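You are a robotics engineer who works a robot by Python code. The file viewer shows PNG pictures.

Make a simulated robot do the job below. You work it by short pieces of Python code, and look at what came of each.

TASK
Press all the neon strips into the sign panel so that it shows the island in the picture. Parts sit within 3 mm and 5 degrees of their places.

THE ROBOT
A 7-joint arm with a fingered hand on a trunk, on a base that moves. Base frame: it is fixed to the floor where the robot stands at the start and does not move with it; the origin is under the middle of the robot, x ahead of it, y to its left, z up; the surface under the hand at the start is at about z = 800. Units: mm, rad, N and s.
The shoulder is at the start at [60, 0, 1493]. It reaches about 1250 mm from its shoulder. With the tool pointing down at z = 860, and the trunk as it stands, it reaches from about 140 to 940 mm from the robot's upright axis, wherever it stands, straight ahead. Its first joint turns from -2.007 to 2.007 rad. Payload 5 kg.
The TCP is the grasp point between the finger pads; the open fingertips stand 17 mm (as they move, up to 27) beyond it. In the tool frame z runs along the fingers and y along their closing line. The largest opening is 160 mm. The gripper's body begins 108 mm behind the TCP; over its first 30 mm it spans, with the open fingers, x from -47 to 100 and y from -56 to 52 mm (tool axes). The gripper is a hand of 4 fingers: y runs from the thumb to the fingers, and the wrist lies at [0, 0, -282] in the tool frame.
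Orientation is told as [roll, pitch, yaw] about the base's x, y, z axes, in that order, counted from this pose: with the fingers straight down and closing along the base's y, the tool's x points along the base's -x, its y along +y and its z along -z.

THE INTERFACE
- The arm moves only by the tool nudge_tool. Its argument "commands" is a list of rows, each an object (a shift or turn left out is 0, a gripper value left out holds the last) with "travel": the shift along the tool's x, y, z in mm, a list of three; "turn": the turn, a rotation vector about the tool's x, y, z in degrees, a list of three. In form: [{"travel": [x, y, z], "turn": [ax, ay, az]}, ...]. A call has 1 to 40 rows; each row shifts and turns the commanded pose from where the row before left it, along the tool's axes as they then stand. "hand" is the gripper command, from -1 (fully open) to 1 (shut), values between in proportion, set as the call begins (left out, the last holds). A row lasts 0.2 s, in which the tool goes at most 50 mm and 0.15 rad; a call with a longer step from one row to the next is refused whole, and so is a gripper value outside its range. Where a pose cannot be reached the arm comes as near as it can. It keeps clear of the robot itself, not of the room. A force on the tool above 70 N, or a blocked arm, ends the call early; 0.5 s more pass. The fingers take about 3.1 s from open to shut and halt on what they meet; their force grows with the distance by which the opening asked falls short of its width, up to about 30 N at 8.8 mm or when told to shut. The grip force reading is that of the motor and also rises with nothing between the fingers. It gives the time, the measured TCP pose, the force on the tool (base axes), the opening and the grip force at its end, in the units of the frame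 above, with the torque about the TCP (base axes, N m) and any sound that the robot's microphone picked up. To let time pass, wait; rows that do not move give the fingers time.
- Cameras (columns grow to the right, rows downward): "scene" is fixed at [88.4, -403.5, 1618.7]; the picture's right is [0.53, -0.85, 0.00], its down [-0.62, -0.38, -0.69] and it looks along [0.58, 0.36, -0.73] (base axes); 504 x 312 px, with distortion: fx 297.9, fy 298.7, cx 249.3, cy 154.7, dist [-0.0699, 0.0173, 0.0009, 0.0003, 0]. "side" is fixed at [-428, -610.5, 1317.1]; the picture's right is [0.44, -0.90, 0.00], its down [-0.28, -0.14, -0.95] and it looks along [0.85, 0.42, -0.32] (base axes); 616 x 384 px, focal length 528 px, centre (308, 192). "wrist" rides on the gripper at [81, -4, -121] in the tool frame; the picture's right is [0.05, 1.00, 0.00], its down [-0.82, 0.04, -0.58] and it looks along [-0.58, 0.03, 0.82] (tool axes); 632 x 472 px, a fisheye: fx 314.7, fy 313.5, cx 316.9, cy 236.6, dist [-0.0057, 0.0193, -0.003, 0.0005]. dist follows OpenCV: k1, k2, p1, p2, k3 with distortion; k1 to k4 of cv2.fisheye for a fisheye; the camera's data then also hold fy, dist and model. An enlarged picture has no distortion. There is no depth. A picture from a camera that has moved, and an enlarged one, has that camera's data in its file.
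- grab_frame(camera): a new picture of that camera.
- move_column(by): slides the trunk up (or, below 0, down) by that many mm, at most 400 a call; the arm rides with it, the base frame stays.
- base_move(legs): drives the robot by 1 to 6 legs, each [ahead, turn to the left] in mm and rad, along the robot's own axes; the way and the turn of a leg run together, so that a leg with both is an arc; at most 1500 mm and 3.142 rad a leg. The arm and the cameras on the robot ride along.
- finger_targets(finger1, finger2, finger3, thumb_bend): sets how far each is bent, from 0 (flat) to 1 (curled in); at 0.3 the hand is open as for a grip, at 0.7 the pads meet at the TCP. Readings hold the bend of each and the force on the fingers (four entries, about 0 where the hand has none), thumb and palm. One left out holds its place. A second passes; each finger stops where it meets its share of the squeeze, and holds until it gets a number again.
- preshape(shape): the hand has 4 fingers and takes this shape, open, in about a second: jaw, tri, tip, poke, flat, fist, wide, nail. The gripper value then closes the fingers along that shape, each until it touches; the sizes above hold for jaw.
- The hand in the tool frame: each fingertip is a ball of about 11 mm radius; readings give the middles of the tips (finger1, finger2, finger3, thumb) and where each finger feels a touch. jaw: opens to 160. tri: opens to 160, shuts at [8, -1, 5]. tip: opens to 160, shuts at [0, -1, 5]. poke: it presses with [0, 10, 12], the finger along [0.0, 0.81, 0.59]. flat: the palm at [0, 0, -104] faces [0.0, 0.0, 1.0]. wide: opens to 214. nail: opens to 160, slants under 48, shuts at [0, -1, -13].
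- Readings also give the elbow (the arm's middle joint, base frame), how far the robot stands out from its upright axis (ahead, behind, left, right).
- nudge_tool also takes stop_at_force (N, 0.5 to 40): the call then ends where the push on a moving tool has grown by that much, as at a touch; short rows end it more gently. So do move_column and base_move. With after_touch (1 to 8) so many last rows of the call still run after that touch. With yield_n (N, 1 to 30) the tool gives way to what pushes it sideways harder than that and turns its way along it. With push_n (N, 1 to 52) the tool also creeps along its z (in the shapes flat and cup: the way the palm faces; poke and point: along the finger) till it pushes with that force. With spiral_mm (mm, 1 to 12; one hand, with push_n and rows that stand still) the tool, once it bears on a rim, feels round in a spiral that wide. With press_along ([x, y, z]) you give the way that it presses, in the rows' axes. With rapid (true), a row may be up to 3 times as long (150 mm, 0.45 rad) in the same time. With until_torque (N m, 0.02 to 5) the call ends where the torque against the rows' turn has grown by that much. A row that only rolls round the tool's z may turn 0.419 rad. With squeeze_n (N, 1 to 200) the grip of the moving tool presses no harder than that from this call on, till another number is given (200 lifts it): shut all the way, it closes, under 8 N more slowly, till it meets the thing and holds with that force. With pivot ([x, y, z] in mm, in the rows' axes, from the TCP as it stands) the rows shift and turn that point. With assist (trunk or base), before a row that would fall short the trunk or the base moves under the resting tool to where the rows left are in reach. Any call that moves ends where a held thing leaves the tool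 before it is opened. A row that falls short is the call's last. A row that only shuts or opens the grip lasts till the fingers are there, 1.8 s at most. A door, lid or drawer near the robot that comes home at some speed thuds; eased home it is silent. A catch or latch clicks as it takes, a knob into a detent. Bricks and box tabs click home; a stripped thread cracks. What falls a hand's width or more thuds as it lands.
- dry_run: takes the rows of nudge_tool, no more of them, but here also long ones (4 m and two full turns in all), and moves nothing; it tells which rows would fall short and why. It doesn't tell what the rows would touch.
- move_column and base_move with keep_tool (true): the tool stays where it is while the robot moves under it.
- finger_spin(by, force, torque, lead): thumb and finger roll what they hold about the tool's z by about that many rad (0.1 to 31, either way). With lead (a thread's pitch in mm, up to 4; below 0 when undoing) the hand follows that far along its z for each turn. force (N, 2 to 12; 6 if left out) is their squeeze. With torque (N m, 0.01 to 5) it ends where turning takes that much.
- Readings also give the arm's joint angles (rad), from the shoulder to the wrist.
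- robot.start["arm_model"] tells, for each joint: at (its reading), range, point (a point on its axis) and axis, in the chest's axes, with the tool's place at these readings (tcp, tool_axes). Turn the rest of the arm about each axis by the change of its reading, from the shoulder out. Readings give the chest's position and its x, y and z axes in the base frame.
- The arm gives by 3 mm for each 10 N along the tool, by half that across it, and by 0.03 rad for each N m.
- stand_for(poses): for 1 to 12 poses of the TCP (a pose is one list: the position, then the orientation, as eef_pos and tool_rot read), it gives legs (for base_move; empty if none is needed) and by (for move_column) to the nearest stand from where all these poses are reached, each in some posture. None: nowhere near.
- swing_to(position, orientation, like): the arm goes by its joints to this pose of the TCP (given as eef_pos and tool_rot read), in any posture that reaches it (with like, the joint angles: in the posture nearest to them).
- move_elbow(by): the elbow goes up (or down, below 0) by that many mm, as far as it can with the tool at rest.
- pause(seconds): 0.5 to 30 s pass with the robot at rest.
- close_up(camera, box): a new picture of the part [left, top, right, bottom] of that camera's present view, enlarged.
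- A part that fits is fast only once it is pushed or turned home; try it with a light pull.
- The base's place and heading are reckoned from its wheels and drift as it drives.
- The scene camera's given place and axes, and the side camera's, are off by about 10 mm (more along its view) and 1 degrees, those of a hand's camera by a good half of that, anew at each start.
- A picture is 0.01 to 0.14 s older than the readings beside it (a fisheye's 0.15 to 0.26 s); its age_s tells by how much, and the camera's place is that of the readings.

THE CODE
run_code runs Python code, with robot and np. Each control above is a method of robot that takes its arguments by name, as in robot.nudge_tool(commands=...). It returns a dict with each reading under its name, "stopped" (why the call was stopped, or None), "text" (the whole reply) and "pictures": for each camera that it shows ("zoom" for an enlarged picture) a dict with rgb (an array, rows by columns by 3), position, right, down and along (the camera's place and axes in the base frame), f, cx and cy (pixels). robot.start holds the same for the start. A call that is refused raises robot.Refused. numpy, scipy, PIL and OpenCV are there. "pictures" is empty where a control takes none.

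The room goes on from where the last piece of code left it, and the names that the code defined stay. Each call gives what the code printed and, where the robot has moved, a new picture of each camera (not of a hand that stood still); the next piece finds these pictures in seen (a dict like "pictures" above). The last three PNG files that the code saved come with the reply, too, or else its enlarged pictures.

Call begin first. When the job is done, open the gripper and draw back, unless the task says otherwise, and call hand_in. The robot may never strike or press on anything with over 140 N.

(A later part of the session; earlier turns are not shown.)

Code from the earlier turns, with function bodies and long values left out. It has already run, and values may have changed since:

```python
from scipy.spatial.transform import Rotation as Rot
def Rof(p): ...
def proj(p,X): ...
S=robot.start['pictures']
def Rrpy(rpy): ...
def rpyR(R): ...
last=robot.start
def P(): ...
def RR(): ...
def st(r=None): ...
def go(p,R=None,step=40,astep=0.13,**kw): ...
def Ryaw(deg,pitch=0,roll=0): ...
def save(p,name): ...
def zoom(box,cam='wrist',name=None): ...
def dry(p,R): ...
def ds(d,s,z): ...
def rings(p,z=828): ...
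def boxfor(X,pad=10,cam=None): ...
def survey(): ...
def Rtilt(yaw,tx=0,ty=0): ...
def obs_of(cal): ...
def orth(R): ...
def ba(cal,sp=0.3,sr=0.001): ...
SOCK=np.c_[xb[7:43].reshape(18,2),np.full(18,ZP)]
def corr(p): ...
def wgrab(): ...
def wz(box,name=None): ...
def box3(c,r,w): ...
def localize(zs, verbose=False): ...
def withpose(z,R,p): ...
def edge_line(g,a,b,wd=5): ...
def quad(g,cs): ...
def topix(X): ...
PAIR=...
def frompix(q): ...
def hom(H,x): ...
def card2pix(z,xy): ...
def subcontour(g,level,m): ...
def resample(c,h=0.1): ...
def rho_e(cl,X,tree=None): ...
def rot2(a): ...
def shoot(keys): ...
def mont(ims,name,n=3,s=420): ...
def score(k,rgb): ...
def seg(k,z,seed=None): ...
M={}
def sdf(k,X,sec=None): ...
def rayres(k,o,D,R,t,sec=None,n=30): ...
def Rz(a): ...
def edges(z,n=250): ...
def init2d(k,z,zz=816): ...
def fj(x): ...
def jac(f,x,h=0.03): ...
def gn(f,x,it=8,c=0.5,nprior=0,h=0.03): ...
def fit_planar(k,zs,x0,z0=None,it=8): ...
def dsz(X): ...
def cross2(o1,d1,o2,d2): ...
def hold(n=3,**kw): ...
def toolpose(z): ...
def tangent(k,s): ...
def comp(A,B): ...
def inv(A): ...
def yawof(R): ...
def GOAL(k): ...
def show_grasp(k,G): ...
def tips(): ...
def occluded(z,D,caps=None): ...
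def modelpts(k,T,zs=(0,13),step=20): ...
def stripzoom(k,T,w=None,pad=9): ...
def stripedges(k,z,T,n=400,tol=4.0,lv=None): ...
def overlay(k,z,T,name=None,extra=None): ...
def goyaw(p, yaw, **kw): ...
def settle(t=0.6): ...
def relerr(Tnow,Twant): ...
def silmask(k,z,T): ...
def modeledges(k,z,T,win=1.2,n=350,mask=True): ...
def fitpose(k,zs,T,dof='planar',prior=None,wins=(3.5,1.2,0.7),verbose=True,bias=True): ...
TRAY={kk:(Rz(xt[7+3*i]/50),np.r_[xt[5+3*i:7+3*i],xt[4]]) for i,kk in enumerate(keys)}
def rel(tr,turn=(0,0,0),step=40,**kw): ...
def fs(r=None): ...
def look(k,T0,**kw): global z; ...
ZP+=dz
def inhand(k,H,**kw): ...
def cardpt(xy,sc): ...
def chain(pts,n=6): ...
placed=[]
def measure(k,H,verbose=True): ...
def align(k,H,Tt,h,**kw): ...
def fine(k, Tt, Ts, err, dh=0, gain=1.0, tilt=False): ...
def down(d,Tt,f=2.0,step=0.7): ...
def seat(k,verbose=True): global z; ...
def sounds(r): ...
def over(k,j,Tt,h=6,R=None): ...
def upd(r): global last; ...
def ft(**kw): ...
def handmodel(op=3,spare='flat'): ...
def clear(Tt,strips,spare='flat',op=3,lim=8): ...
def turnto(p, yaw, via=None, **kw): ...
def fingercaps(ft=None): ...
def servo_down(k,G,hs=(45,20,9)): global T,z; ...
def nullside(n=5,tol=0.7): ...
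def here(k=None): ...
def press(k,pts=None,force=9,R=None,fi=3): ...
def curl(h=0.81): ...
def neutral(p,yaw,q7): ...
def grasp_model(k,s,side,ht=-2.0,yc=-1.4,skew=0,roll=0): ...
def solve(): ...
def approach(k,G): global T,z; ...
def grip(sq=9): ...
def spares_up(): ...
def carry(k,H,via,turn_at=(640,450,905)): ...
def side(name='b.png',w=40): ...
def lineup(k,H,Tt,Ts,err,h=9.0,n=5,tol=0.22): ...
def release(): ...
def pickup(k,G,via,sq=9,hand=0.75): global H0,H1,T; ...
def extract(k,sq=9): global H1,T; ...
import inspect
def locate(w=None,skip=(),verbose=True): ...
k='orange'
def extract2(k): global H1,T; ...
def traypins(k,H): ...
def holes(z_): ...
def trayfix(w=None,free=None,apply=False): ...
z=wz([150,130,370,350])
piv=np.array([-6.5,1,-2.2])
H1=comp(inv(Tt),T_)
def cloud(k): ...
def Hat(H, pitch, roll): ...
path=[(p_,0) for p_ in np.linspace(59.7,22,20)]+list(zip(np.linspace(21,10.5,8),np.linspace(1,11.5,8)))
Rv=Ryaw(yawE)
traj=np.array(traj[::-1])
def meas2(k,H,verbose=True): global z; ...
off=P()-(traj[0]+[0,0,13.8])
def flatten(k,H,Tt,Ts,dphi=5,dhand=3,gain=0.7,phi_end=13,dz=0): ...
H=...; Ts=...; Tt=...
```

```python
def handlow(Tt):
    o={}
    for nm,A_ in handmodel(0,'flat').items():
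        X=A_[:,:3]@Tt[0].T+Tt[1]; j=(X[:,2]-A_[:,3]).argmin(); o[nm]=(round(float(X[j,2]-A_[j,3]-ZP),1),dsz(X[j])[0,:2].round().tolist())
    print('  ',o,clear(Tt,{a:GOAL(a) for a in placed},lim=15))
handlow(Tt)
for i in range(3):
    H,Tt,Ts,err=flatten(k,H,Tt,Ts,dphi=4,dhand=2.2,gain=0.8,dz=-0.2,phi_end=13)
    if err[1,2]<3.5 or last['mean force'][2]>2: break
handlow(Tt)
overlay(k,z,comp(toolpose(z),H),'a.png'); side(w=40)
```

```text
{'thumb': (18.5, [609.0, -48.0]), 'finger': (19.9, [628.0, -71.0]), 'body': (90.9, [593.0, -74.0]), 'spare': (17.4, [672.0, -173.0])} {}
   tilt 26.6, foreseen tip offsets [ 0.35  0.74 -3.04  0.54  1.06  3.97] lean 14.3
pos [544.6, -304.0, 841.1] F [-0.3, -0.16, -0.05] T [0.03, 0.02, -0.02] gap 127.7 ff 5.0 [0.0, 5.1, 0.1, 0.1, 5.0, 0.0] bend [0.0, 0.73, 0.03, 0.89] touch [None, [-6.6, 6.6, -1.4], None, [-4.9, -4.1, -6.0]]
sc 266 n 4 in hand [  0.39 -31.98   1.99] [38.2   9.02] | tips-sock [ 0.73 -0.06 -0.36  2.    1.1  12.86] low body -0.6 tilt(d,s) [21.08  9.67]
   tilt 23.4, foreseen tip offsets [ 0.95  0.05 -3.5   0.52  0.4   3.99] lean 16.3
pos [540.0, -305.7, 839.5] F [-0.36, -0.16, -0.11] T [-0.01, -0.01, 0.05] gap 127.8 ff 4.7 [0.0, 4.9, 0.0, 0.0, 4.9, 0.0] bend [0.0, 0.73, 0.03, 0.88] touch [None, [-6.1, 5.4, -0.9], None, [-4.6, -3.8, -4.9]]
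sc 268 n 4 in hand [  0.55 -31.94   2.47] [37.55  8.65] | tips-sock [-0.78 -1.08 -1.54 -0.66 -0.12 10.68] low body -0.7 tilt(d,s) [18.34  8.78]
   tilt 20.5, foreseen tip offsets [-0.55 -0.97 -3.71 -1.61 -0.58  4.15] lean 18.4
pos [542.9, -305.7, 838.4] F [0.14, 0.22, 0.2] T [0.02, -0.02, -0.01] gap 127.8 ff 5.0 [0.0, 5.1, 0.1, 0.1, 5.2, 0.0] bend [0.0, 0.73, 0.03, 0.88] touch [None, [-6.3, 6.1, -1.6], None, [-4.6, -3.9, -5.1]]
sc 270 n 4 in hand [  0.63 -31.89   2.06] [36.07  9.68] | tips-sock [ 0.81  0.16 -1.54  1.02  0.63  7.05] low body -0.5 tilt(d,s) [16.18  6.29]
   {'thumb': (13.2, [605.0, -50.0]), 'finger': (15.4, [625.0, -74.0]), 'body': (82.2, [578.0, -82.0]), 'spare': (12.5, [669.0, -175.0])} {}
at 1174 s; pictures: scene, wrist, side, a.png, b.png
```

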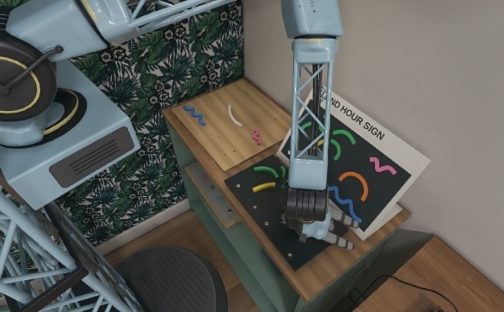

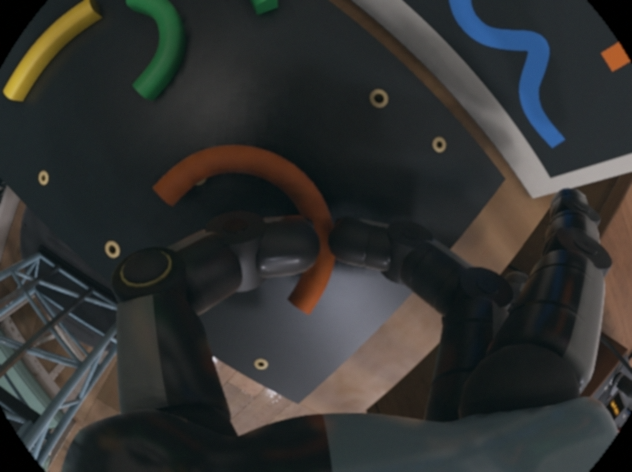

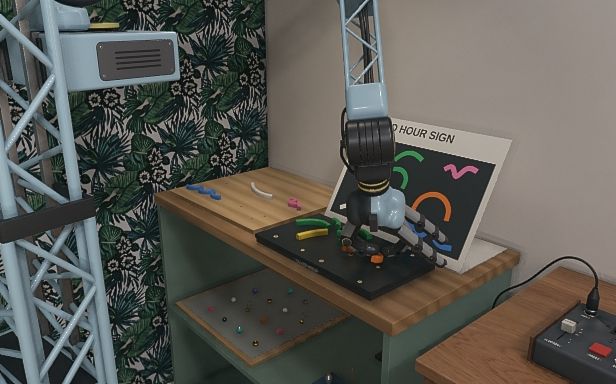

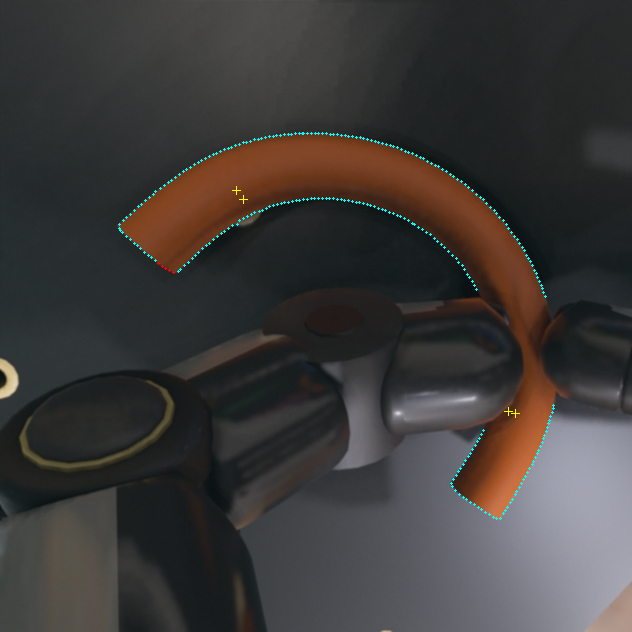

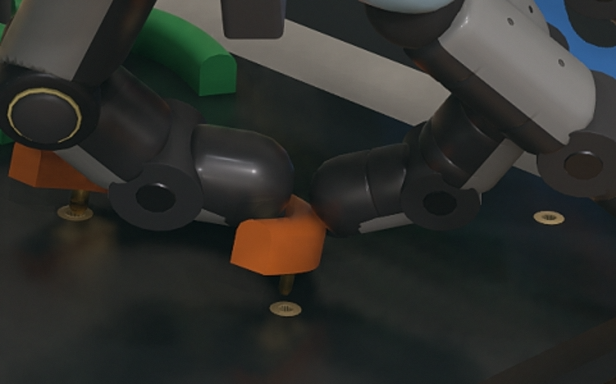

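```python
for i in range(3):
    H,Tt,Ts,err=flatten(k,H,Tt,Ts,dphi=3,dhand=2.0,gain=0.6,dz=-0.3,phi_end=10)
    if err[1,2]<2.5 or last['mean force'][2]>2: break
handlow(Tt)
overlay(k,z,comp(toolpose(z),H),'a.png'); uv=proj(S['side'],SOCK[list(PAIR[k])].mean(0))[0]; _=zoom([uv[0]-24,uv[1]-18,uv[0]+24,uv[1]+12],'side','b.png')
```

```text
tilt 17.4, foreseen tip offsets [ 1.08  0.27 -4.    0.47  0.42  0.98] lean 20.3
pos [541.9, -305.2, 836.6] F [0.34, -0.1, -0.2] T [-0.03, 0.01, 0.01] gap 127.8 ff 5.0 [0.0, 5.2, 0.0, 0.0, 5.2, 0.1] bend [0.0, 0.73, 0.03, 0.88] touch [None, [-6.6, 6.7, -0.6], None, [-5.1, -3.8, -5.2]]
sc 268 n 4 in hand [  0.73 -31.74   2.29] [34.58 10.3 ] | tips-sock [-0.13 -0.05 -1.94 -0.18  0.18  4.09] low body -0.2 tilt(d,s) [13.24  4.46]
   tilt 14.0, foreseen tip offsets [ 0.04  0.   -3.37 -0.35  0.12  0.96] lean 22.6
pos [541.4, -305.6, 835.6] F [-0.09, 0.13, -0.09] T [0.0, -0.01, 0.01] gap 127.8 ff 5.5 [0.2, 5.7, 0.0, 0.1, 5.8, 0.1] bend [0.0, 0.73, 0.03, 0.88] touch [None, [-6.4, 8.0, -1.3], None, [-3.7, -4.4, -4.7]]
sc 267 n 4 in hand [  0.88 -31.71   1.9 ] [33.6  10.89] | tips-sock [ 0.01  0.46 -2.32  0.06  0.54  1.29] low body -0.1 tilt(d,s) [10.92  2.74]
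   {'thumb': (9.7, [602.0, -51.0]), 'finger': (12.7, [622.0, -74.0]), 'body': (75.6, [568.0, -86.0]), 'spare': (10.6, [668.0, -175.0])} {}
at 1177 s; pictures: scene, wrist, side, a.png, b.png
```

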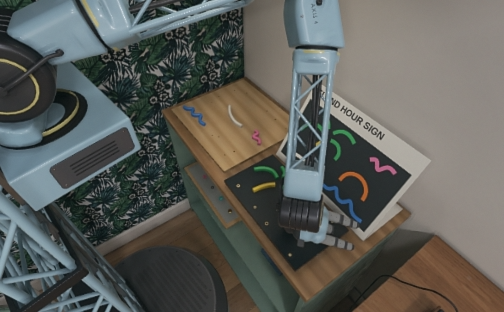

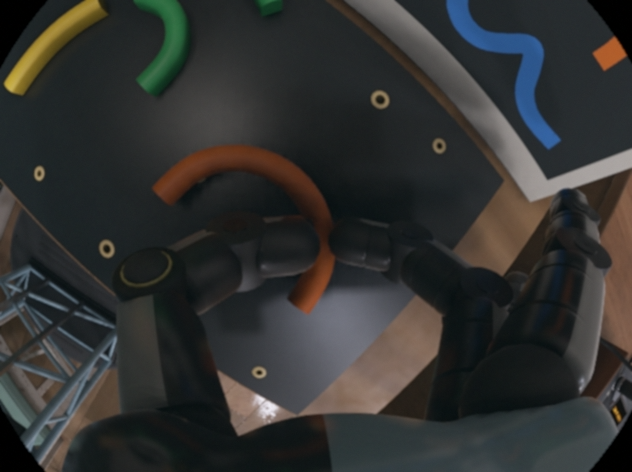

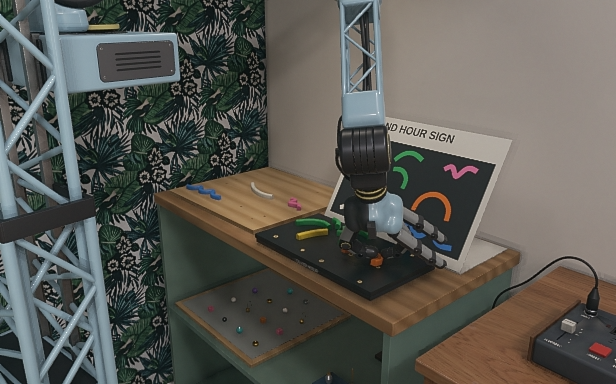

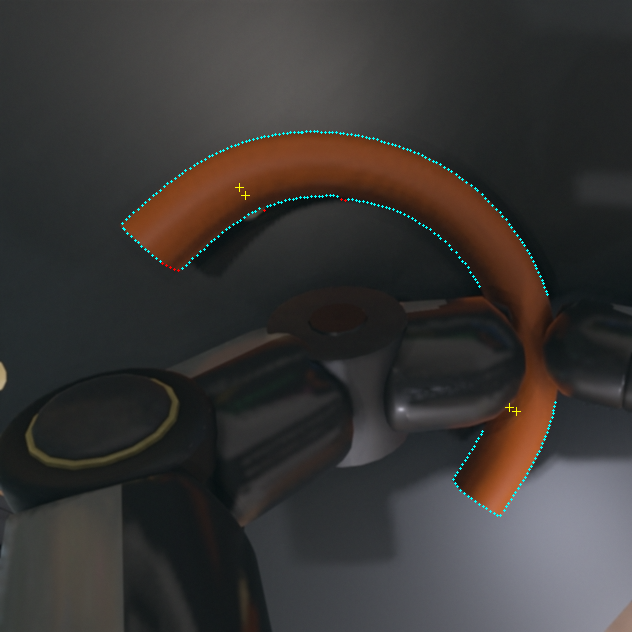

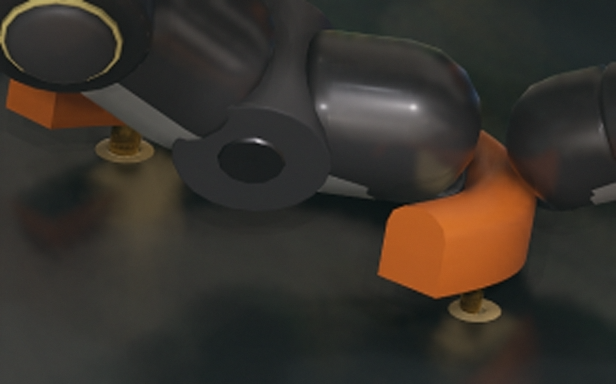

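```python
for i in range(3):
    H,Tt,Ts,err=flatten(k,H,Tt,Ts,dphi=3,dhand=2.0,gain=0.45,dz=-0.3,phi_end=[8,5,2][i])
    if last['mean force'][2]>1.5 or np.hypot(*last['mean force'][:2])>1.5: break
handlow(Tt)
overlay(k,z,comp(toolpose(z),H),'a.png'); uv=proj(S['side'],SOCK[list(PAIR[k])].mean(0))[0]; _=zoom([uv[0]-24,uv[1]-18,uv[0]+24,uv[1]+12],'side','b.png')
```

```text
tilt 11.3, foreseen tip offsets [ 0.17  0.5  -3.64  0.05  0.54 -1.07] lean 24.6
STOP stopped in row 3: the force on the tool changed by as much as was asked; the commanded pose now lies on the row's line, as far along as the tool got
pos [538.9, -305.0, 835.7] F [-0.11, 0.09, -0.41] T [0.02, 0.01, -0.02] gap 127.7 ff 5.5 [0.1, 5.5, 0.0, 0.1, 5.5, 0.0] bend [0.0, 0.73, 0.03, 0.88] touch [None, [-6.9, 7.1, -1.1], None, [-5.2, -4.6, -4.8]]
sc 258 n 4 in hand [  0.75 -31.68   2.14] [34.01 10.63] | tips-sock [-0.11 -0.11 -3.23 -0.11 -0.02  0.53] low body -0.2 tilt(d,s) [9.53 2.83]
   tilt 10.0, foreseen tip offsets [ 0.21 -0.01 -5.09 -0.02  0.01 -3.2 ] lean 26.2
pos [540.2, -304.2, 834.9] F [-0.09, -0.33, -0.01] T [0.04, 0.02, 0.02] gap 127.7 ff 5.4 [0.0, 5.8, 0.0, 0.0, 5.5, 0.0] bend [0.0, 0.73, 0.03, 0.88] touch [None, [-6.6, 7.0, -0.8], None, [-5.7, -3.5, -4.9]]
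sc 262 n 4 in hand [  0.74 -31.69   1.69] [33.3  11.09] | tips-sock [-0.04  0.23 -3.27  0.37  0.25 -1.41] low body 0.0 tilt(d,s) [7.67 1.49]
   tilt 7.8, foreseen tip offsets [ 0.42  0.31 -5.81  0.71  0.32 -5.34] lean 27.9
pos [539.5, -305.0, 832.7] F [-0.32, 0.81, 0.23] T [-0.03, 0.01, 0.02] gap 127.7 ff 5.9 [0.1, 5.7, 0.1, 0.1, 6.3, 0.1] bend [0.0, 0.73, 0.03, 0.88] touch [None, [-6.0, 6.8, -1.6], None, [-4.9, -3.9, -5.0]]
sc 262 n 4 in hand [  1.02 -31.71   1.67] [32.47 11.03] | tips-sock [ 0.01 -0.21 -4.3   0.22 -0.2  -3.37] low body 0.1 tilt(d,s) [5.05 0.76]
   {'thumb': (6.0, [600.0, -52.0]), 'finger': (10.3, [620.0, -76.0]), 'body': (67.7, [556.0, -90.0]), 'spare': (10.1, [667.0, -176.0])} {}
at 1183 s; pictures: scene, wrist, side, a.png, b.png
```

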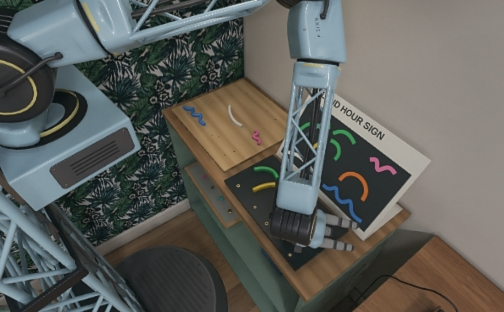

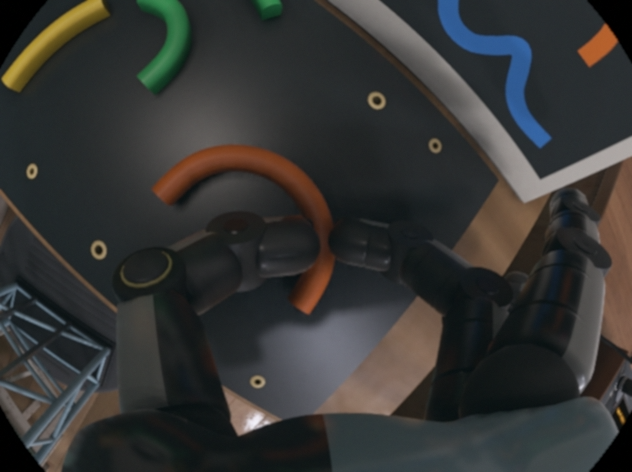

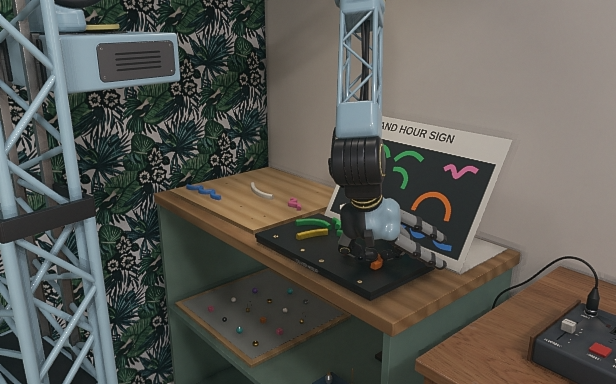

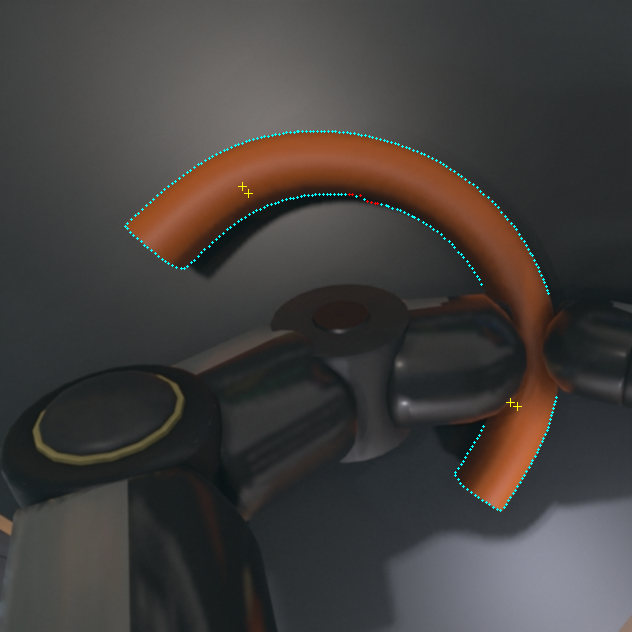

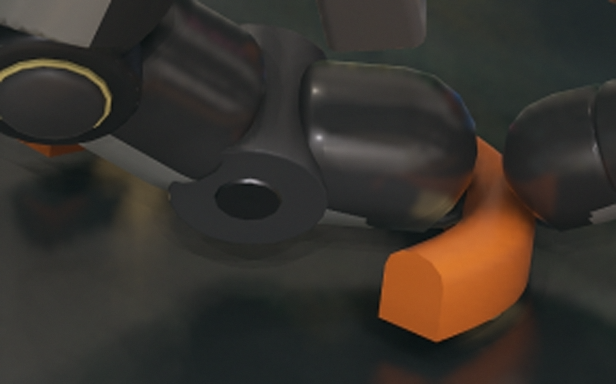

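```python
r=hold(2,hand=0.78,yield_n=6); settle(1.0); fs()
go(P()+[0,0,8],step=2,stop_at_force=4); go(P()+[0,0,30],step=6); settle()
go(ds(600,-55,875),Ryaw(-160),step=10,astep=0.06); settle(); fs()
T_,Tt=seat(k); overlay(k,z,T_,'a.png'); side(w=50); print(last['joint angles'])
```

```text
pos [539.5, -305.2, 832.6] F [-0.06, -0.43, 0.15] T [-0.03, 0.01, 0.02] gap 17.8 ff 0.0 [0.0, 0.1, 0.1, 0.1, 0.0, 0.0] bend [0.02, 0.71, 0.07, 0.56] touch None
pos [529.7, -290.6, 875.7] F [0.02, 0.37, -0.3] T [-0.01, -0.01, -0.01] gap 17.9 ff 0.0 [0.0, 0.1, 0.1, 0.1, 0.0, 0.0] bend [0.02, 0.71, 0.01, 0.56] touch None
orange fit dx [ 0.08  0.58  0.06  0.09 -0.39 -0.47] bias 0.06 mad 0.043 inl 1.00 n 332
orange seat: pins minus sockets [ 0.2  -0.32 -0.58  0.28 -0.32 -0.37] n 5
[0.134, 1.216, -0.668, 2.053, 1.628, 0.625, -1.044]
at 1192 s; pictures: scene, wrist, side, a.png, b.png
```

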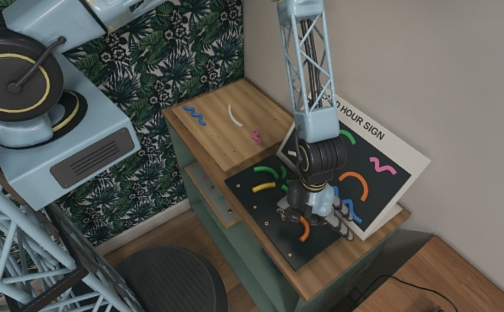

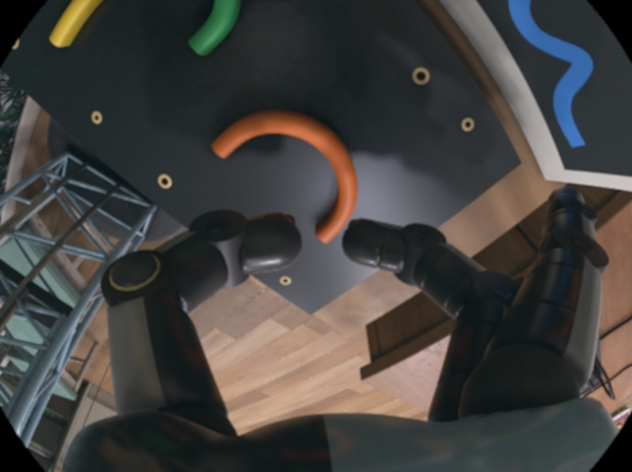

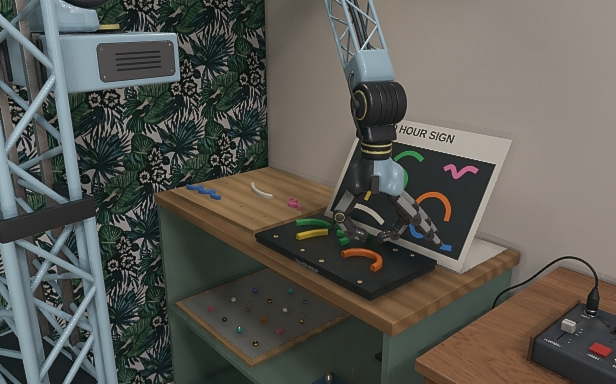

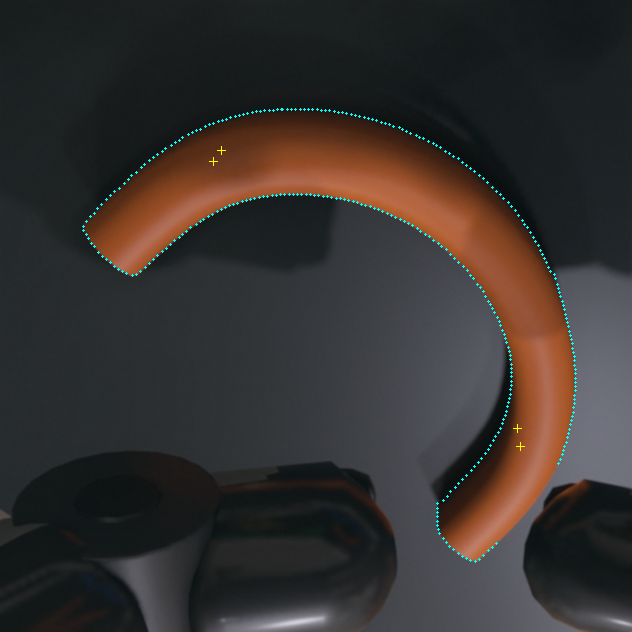

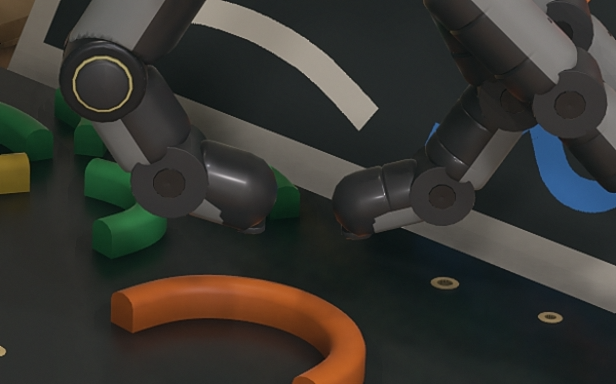

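```python
press(k); placed.append(k); seat(k); side(w=50)
go(P()+[0,0,25],step=10)
for kk in ('white','pink','blue'):
    rest=[a for a in ('white','pink','blue') if a!=kk]; res=[]
    for s in np.arange(0.3,0.701,0.02):
        for sd in (1,-1):
            for sk in (-10,-5,0,5,10):
                G_=grasp_model(kk,s,sd,skew=sk); com=modelpts(kk,inv(G_),step=5).mean(0)
                if abs(com[0])>7: continue
                c1=clear(comp(TRAY[kk],G_),{a:TRAY[a] for a in rest},lim=14); c2=clear(comp(GOAL(kk),G_),{a:GOAL(a) for a in M if a!=kk},lim=14); c3=clear(comp(TRAY[kk],G_),{kk:TRAY[kk]},lim=1.5)
                res.append((round(s,2),sd,sk,com[:2].round(1).tolist(),round(yawof(comp(TRAY[kk],G_)[0])),round(yawof(comp(GOAL(kk),G_)[0])),c1,c2,c3))
    print(kk)
    for r_ in res:
        if r_[2] in(0,-10,10): print('  ',r_)
```

```text
-10, [-2.2, 5.6], -97, -63, {}, {'spare:card': -11.4}, {'finger:pink': -8.5})
   (np.float64(0.56), 1, 0, [-3.4, 5.1], -87, -53, {}, {'spare:card': -11.0, 'spare:gA': 1.4}, {'finger:pink': -11.2})
   (np.float64(0.56), 1, 10, [-4.5, 4.4], -77, -43, {}, {'spare:card': -8.4, 'spare:gA': -12.8}, {'thumb:pink': 1.4, 'finger:pink': -13.2})
   (np.float64(0.56), -1, -10, [2.2, -8.4], 83, 117, {}, {}, {'thumb:pink': -9.3, 'finger:pink': 0.6})
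   (np.float64(0.56), -1, 0, [3.4, -7.9], 93, 127, {}, {}, {'thumb:pink': -11.8, 'finger:pink': 0.8})
   (np.float64(0.56), -1, 10, [4.5, -7.2], 103, 137, {}, {}, {'thumb:pink': -13.2, 'finger:pink': 0.5})
   (np.float64(0.58), 1, -10, [-0.1, 5.3], -99, -65, {}, {'spare:card': -11.4}, {'thumb:pink': 1.4, 'finger:pink': -6.1})
   (np.float64(0.58), 1, 0, [-1.2, 5.2], -89, -55, {}, {'spare:card': -11.4, 'spare:gA': 7.9}, {'finger:pink': -9.0})
   (np.float64(0.58), 1, 10, [-2.4, 4.9], -79, -45, {}, {'spare:card': -11.0, 'spare:gA': -13.7}, {'thumb:pink': 1.4, 'finger:pink': -11.7})
   (np.float64(0.58), -1, -10, [0.1, -8.1], 81, 115, {}, {}, {'thumb:pink': -7.0, 'finger:pink': 0.5})
   (np.float64(0.58), -1, 0, [1.2, -8.0], 91, 125, {}, {}, {'thumb:pink': -9.9, 'finger:pink': 0.8})
   (np.float64(0.58), -1, 10, [2.4, -7.7], 101, 135, {}, {}, {'thumb:pink': -12.2, 'finger:pink': 0.5})
   (np.float64(0.6), 1, -10, [2.0, 5.0], -100, -67, {}, {'spare:card': -11.4}, {'thumb:pink': 1.4, 'finger:pink': -4.0})
   (np.float64(0.6), 1, 0, [0.8, 5.2], -90, -57, {}, {'spare:card': -11.4, 'spare:gA': 12.7}, {'finger:pink': -6.9})
   (np.float64(0.6), 1, 10, [-0.3, 5.3], -80, -47, {}, {'spare:card': -11.0, 'spare:gA': -8.9}, {'finger:pink': -10.1})
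   (np.float64(0.6), -1, -10, [-2.0, -7.8], 80, 113, {}, {}, {'thumb:pink': -4.9, 'finger:pink': 0.5})
   (np.float64(0.6), -1, 0, [-0.8, -8.0], 90, 123, {}, {}, {'thumb:pink': -7.9, 'finger:pink': 0.8})
   (np.float64(0.6), -1, 10, [0.3, -8.1], 100, 133, {}, {}, {'thumb:pink': -10.6, 'finger:pink': 0.6})
   (np.float64(0.62), 1, -10, [3.8, 4.7], -100, -66, {}, {'spare:card': -11.4}, {'finger:pink': -2.3})
   (np.float64(0.62), 1, 0, [2.7, 5.3], -90, -56, {}, {'spare:card': -11.4, 'spare:gA': 13.3}, {'finger:pink': -5.4})
   (np.float64(0.62), 1, 10, [1.5, 5.6], -80, -46, {}, {'spare:card': -11.0, 'spare:gA': -8.3}, {'thumb:pink': 1.0, 'finger:pink': -8.8})
   (np.float64(0.62), -1, -10, [-3.8, -7.5], 80, 114, {}, {}, {'thumb:pink': -3.3, 'finger:pink': 0.6})
   (np.float64(0.62), -1, 0, [-2.7, -8.1], 90, 124, {}, {}, {'thumb:pink': -6.4, 'finger:pink': 0.8})
   (np.float64(0.62), -1, 10, [-1.5, -8.4], 100, 134, {}, {}, {'thumb:pink': -9.3, 'finger:pink': 0.6})
   (np.float64(0.64), 1, -10, [5.6, 4.4], -99, -66, {}, {'spare:card': -11.4}, {'finger:pink': -0.6})
   (np.float64(0.64), 1, 0, [4.5, 5.3], -89, -56, {}, {'spare:card': -11.4}, {'finger:pink': -3.8})
   (np.float64(0.64), 1, 10, [3.3, 5.9], -79, -46, {}, {'spare:card': -11.0, 'spare:gA': -7.3}, {'thumb:pink': -0.9, 'finger:pink': -7.3})
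   (np.float64(0.64), -1, -10, [-5.6, -7.2], 81, 114, {}, {}, {'thumb:pink': -1.6, 'finger:pink': 0.6})
   (np.float64(0.64), -1, 0, [-4.5, -8.1], 91, 124, {}, {}, {'thumb:pink': -4.8, 'finger:pink': 0.8})
   (np.float64(0.64), -1, 10, [-3.3, -8.7], 101, 134, {}, {}, {'thumb:pink': -8.0, 'finger:pink': -0.2})
   (np.float64(0.66), 1, 0, [6.8, 5.0], -91, -58, {}, {'spare:card': -11.4}, {'thumb:pink': 1.1, 'finger:pink': -1.1})
   (np.float64(0.66), 1, 10, [5.5, 6.1], -81, -48, {}, {'spare:card': -11.0, 'spare:gA': -0.9}, {'thumb:pink': -2.0, 'finger:pink': -4.7})
   (np.float64(0.66), -1, 0, [-6.8, -7.8], 89, 122, {}, {}, {'thumb:pink': -2.3, 'finger:pink': 0.8})
   (np.float64(0.66), -1, 10, [-5.5, -8.9], 99, 132, {}, {}, {'thumb:pink': -5.6, 'finger:pink': -1.4})
blue
   (np.float64(0.46), 1, -10, [-4.9, 5.4], -109, -116, {}, {'spare:orange': 13.4, 'spare:pink': 4.6}, {'finger:blue': -1.3})
   (np.float64(0.46), 1, 0, [-6.0, 4.5], -99, -106, {}, {'spare:orange': 12.1, 'spare:pink': 5.5}, {'finger:blue': 0.8})
   (np.float64(0.46), 1, 10, [-6.9, 3.4], -89, -96, {}, {'finger:orange': 10.4, 'spare:gC': 3.7, 'spare:orange': 13.6, 'spare:pink': 7.2}, {'finger:blue': -0.5})
   (np.float64(0.46), -1, -10, [4.9, -8.2], 71, 64, {}, {}, {'thumb:blue': -1.1, 'finger:blue': 0.7})
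   (np.float64(0.46), -1, 0, [6.0, -7.3], 81, 74, {}, {}, {'thumb:blue': 1.3, 'finger:blue': 0.8})
   (np.float64(0.46), -1, 10, [6.9, -6.2], 91, 84, {}, {'thumb:orange': 10.1}, {'thumb:blue': -0.6, 'finger:blue': 0.7})
   (np.float64(0.48), 1, -10, [-2.4, 4.0], -97, -104, {}, {'spare:orange': 13.3, 'spare:pink': 5.2}, {'finger:blue': -0.9})
   (np.float64(0.48), 1, 0, [-3.3, 3.5], -87, -94, {}, {'finger:orange': 12.3, 'spare:gC': 3.1, 'spare:pink': 7.0}, {'finger:blue': 0.7})
   (np.float64(0.48), 1, 10, [-4.1, 2.9], -77, -84, {}, {'finger:orange': 7.7, 'spare:gC': -13.8}, {'finger:blue': -0.8})
   (np.float64(0.48), -1, -10, [2.4, -6.8], 83, 76, {}, {}, {'thumb:blue': -0.4, 'finger:blue': 0.7})
   (np.float64(0.48), -1, 0, [3.3, -6.3], 93, 86, {}, {'thumb:orange': 12.0}, {'thumb:blue': 1.4, 'finger:blue': 0.9})
   (np.float64(0.48), -1, 10, [4.1, -5.7], 103, 96, {}, {'thumb:orange': 7.7}, {'thumb:blue': -1.1, 'finger:blue': 0.7})
   (np.float64(0.5), 1, -10, [0.1, 3.1], -83, -90, {}, {'finger:orange': 12.6, 'spare:gC': -1.9, 'spare:pink': 9.4}, {'finger:blue': -0.1})
   (np.float64(0.5), 1, 0, [-0.7, 3.0], -73, -80, {}, {'finger:orange': 8.3, 'spare:gC': -15.5}, {'finger:blue': 0.6})
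   (np.float64(0.5), 1, 10, [-1.4, 2.9], -63, -70, {}, {'finger:orange': 6.6, 'spare:gC': 4.1}, {'finger:blue': -1.6})
   (np.float64(0.5), -1, -10, [-0.1, -5.9], 97, 90, {}, {'thumb:orange': 12.3}, {'thumb:blue': 0.6, 'finger:blue': 0.7})
   (np.float64(0.5), -1, 0, [0.7, -5.8], 107, 100, {}, {'thumb:orange': 8.3}, {'thumb:blue': 1.0, 'finger:blue': 0.8})
   (np.float64(0.5), -1, 10, [1.4, -5.7], 117, 110, {}, {'thumb:orange': 6.8}, {'thumb:blue': -2.2, 'finger:blue': 0.7})
   (np.float64(0.52), 1, -10, [2.9, 2.7], -72, -79, {}, {'finger:orange': 9.5, 'spare:gC': -14.6}, {'finger:blue': 0.4})
   (np.float64(0.52), 1, 0, [2.2, 3.1], -62, -69, {}, {'finger:orange': 7.0, 'spare:gC': 2.0}, {'finger:blue': 0.8})
   (np.float64(0.52), 1, 10, [1.4, 3.4], -52, -59, {}, {'finger:orange': 7.8, 'spare:gC': -6.3}, {'thumb:blue': 1.4, 'finger:blue': -3.0})
   (np.float64(0.52), -1, -10, [-2.9, -5.5], 108, 101, {}, {'thumb:orange': 9.5}, {'thumb:blue': 1.3, 'finger:blue': 0.7})
   (np.float64(0.52), -1, 0, [-2.2, -5.9], 118, 111, {}, {'thumb:orange': 7.2}, {'thumb:blue': 1.1, 'finger:blue': 0.9})
   (np.float64(0.52), -1, 10, [-1.4, -6.2], 128, 121, {}, {'thumb:orange': 7.8}, {'thumb:blue': -3.2, 'finger:blue': 0.7})
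   (np.float64(0.54), 1, -10, [6.3, 2.4], -67, -74, {}, {'finger:orange': 9.0, 'spare:gC': -11.8}, {'finger:blue': 0.5})
   (np.float64(0.54), 1, 0, [5.6, 3.5], -57, -64, {}, {'finger:orange': 6.9, 'spare:gC': 5.8}, {'thumb:blue': -0.4, 'finger:blue': 0.8})
   (np.float64(0.54), 1, 10, [4.6, 4.4], -47, -54, {}, {'finger:orange': 8.3, 'spare:gC': -11.1}, {'thumb:blue': -4.1, 'finger:blue': -2.6})
   (np.float64(0.54), -1, -10, [-6.3, -5.2], 113, 106, {}, {'thumb:orange': 8.9}, {'thumb:blue': 1.4, 'finger:blue': 0.6})
   (np.float64(0.54), -1, 0, [-5.6, -6.3], 123, 116, {}, {'thumb:orange': 7.2}, {'finger:blue': 0.6})
   (np.float64(0.54), -1, 10, [-4.6, -7.2], 133, 126, {}, {'thumb:orange': 8.4}, {'thumb:blue': -2.7, 'finger:blue': -3.5})
   (np.float64(0.66), 1, -10, [5.8, -27.4], -153, -161, {'spare:white': -12.1}, {'finger:orange': -5.8}, {'thumb:blue': -13.0, 'finger:blue': 0.7})
   (np.float64(0.66), -1, -10, [-5.8, 24.6], 27, 19, {}, {'thumb:orange': -6.0}, {'finger:blue': -13.2})
   (np.float64(0.68), 1, -10, [4.7, -28.9], -164, -171, {'spare:white': -14.5}, {'finger:orange': 2.1}, {'thumb:blue': -12.9, 'finger:blue': 0.6})
   (np.float64(0.68), -1, -10, [-4.7, 26.1], 16, 9, {}, {'thumb:orange': 1.4, 'spare:white': 5.6}, {'finger:blue': -12.7})
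at 1207 s; pictures: scene, wrist, side, b.png
```

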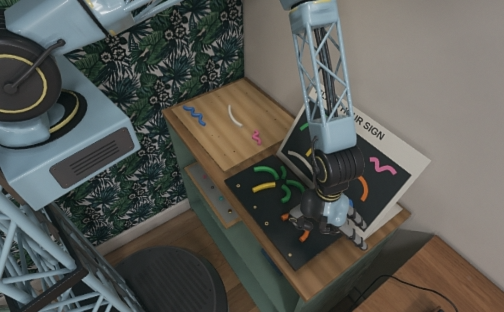

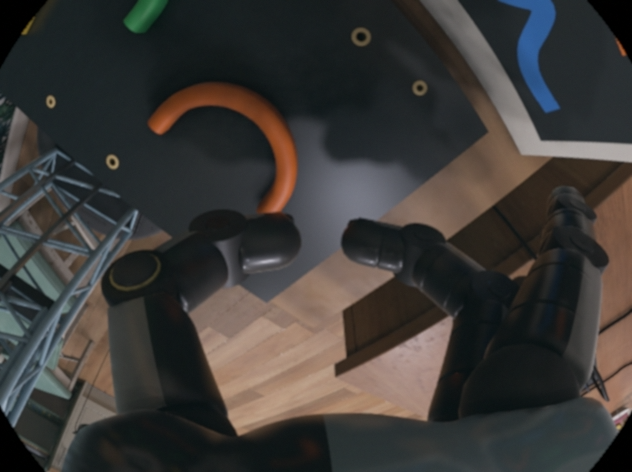

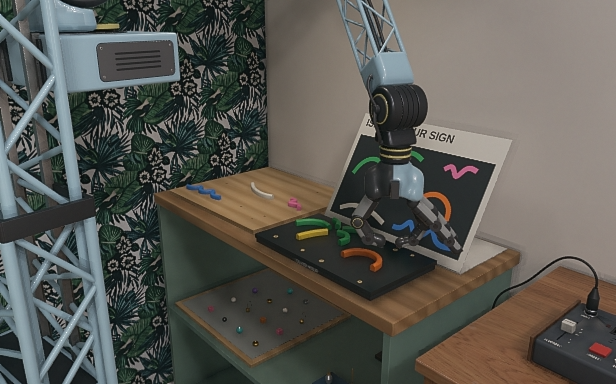

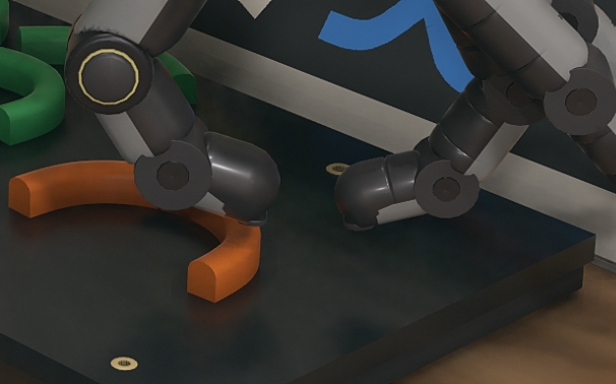

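```python
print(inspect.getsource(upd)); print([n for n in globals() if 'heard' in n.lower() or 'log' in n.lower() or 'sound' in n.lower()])
seat('orange')
kk='white'
for s in (0.46,0.5,0.54,0.56):
    for sd in (1,-1):
        for sk in (-10,0,10):
            G_=grasp_model(kk,s,sd,skew=sk); com=modelpts(kk,inv(G_),step=5).mean(0)
            print(s,sd,sk,com[:2].round(0),round(yawof(comp(TRAY[kk],G_)[0])),round(yawof(comp(GOAL(kk),G_)[0])),clear(comp(TRAY[kk],G_),{a:TRAY[a] for a in('pink','blue')},lim=14),clear(comp(GOAL(kk),G_),{a:GOAL(a) for a in M if a!=kk},lim=14))
```

```text
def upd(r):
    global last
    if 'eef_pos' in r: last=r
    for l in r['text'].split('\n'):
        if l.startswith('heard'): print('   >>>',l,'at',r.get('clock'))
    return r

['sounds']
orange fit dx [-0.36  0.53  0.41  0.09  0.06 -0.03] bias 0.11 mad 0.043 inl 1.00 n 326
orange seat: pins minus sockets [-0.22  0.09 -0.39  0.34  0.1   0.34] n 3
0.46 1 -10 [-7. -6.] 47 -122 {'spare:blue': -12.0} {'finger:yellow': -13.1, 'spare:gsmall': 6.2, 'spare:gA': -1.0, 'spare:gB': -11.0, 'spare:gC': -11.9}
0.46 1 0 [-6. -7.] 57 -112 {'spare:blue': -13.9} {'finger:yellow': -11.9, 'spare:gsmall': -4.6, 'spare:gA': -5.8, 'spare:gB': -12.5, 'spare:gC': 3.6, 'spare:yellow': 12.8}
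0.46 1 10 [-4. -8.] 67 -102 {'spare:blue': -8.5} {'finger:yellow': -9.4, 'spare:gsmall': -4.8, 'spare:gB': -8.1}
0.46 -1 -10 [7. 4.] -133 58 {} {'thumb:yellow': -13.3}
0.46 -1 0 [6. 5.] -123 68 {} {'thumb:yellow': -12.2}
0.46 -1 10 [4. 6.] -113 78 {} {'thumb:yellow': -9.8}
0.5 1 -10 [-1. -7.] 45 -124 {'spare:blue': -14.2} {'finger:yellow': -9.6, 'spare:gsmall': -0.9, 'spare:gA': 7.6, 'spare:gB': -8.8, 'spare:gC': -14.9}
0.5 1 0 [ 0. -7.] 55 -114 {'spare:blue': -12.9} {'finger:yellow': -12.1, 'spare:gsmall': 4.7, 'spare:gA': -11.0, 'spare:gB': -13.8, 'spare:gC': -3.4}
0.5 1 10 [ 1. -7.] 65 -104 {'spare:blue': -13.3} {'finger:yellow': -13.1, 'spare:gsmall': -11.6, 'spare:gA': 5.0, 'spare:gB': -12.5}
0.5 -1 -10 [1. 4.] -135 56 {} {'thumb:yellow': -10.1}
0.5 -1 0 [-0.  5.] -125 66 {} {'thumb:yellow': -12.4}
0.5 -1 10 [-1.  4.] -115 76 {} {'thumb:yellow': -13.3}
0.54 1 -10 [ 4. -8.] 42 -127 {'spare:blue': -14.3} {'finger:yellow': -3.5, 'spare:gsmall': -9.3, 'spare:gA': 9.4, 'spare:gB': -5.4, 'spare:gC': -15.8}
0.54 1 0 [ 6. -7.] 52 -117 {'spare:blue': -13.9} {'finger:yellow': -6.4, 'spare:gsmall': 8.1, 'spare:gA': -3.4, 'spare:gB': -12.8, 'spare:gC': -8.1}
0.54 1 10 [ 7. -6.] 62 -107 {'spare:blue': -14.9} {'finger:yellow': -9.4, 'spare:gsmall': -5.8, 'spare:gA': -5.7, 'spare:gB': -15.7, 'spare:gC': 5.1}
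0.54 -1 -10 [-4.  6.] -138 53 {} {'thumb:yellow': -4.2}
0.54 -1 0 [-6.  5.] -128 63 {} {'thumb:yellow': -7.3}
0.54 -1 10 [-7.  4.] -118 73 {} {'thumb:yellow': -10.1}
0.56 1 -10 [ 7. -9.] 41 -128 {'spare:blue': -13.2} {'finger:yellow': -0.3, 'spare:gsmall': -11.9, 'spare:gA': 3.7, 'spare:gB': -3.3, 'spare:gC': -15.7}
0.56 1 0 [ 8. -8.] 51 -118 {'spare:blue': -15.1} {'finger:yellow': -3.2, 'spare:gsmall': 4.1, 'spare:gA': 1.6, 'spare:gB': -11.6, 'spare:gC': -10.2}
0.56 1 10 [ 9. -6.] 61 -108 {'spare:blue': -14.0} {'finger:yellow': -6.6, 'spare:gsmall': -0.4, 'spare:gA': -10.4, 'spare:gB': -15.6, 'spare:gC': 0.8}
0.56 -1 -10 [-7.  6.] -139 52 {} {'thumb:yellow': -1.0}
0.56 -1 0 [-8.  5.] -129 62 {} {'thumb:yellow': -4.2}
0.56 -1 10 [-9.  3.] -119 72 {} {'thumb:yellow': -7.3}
at 1207 s; pictures: 1969_zoom.png, 1970_zoom.png, 1971_zoom.png
```

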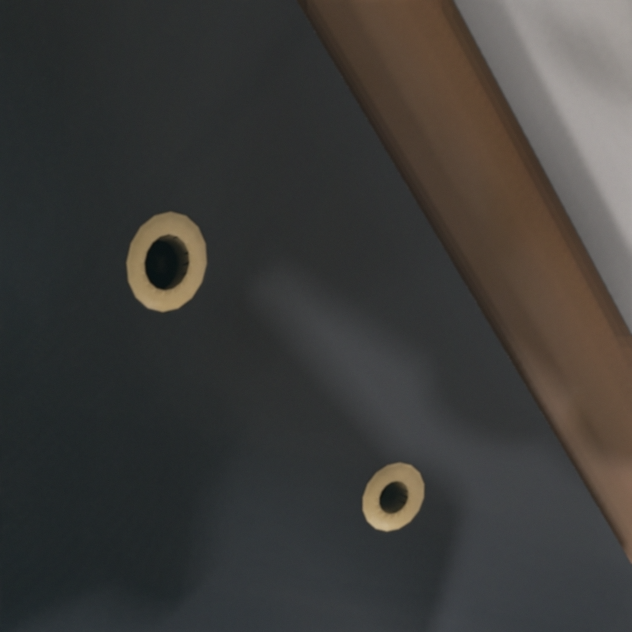

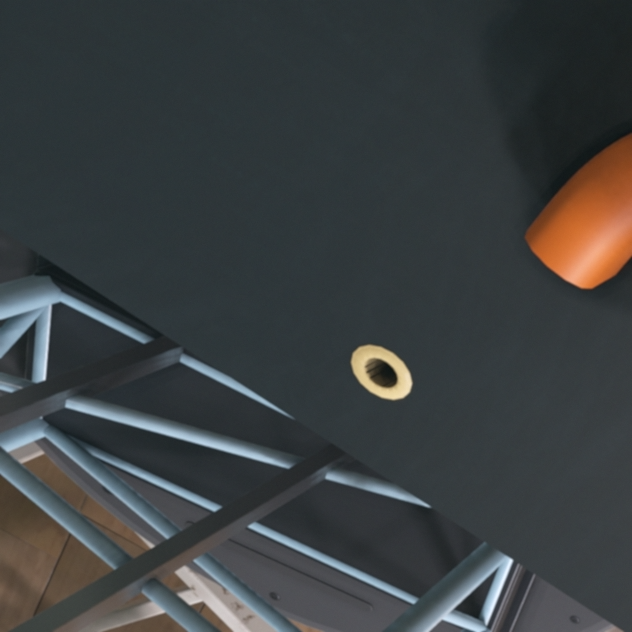

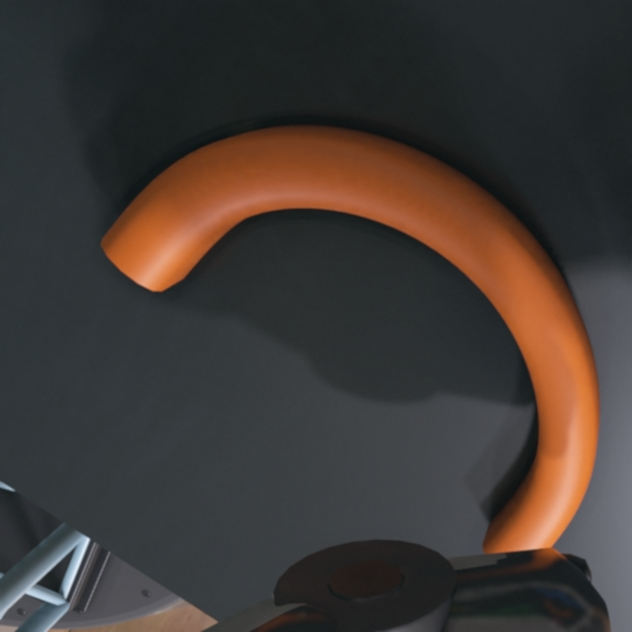

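```python
HEARD=[]
def upd(r):
    global last
    if 'eef_pos' in r: last=r
    for l in r['text'].split('\n'):
        if l.startswith('heard'): HEARD.append((k,l,r.get('clock'))); print('   >>>',l,'at',r.get('clock'))
    return r
k='orange'
apex=GOAL(k)[0]@np.r_[tangent(k,0.5)[0],0]+GOAL(k)[1]
press(k,pts=[SOCK[PAIR[k][1]],apex,SOCK[PAIR[k][0]]],force=10); go(P()+[0,0,25],step=10); settle(); seat(k); print(HEARD); side(w=50)
```

```text
press None [-1.2, 1.9, 8.7] [None, None, None, [0.4, -21.3, -2.3]] [0.1, 0.0, 0.1, 0.0, 9.3, 0.1]
too close {'spare:card': 2.9}
press force [-1.0, -0.1, 3.8] [None, [0.3, 17.5, -1.4], None, [-0.4, -20.6, -1.0]] [0.0, 1.2, 0.0, 0.0, 2.5, 0.1]
orange fit dx [ 0.19  0.58 -0.06  0.01 -0.16  0.06] bias 0.03 mad 0.019 inl 0.97 n 249
orange seat: pins minus sockets [ 0.11 -0.15  0.03  0.03 -0.15  0.1 ] n 4
[]
at 1223 s; pictures: scene, wrist, side, b.png
```

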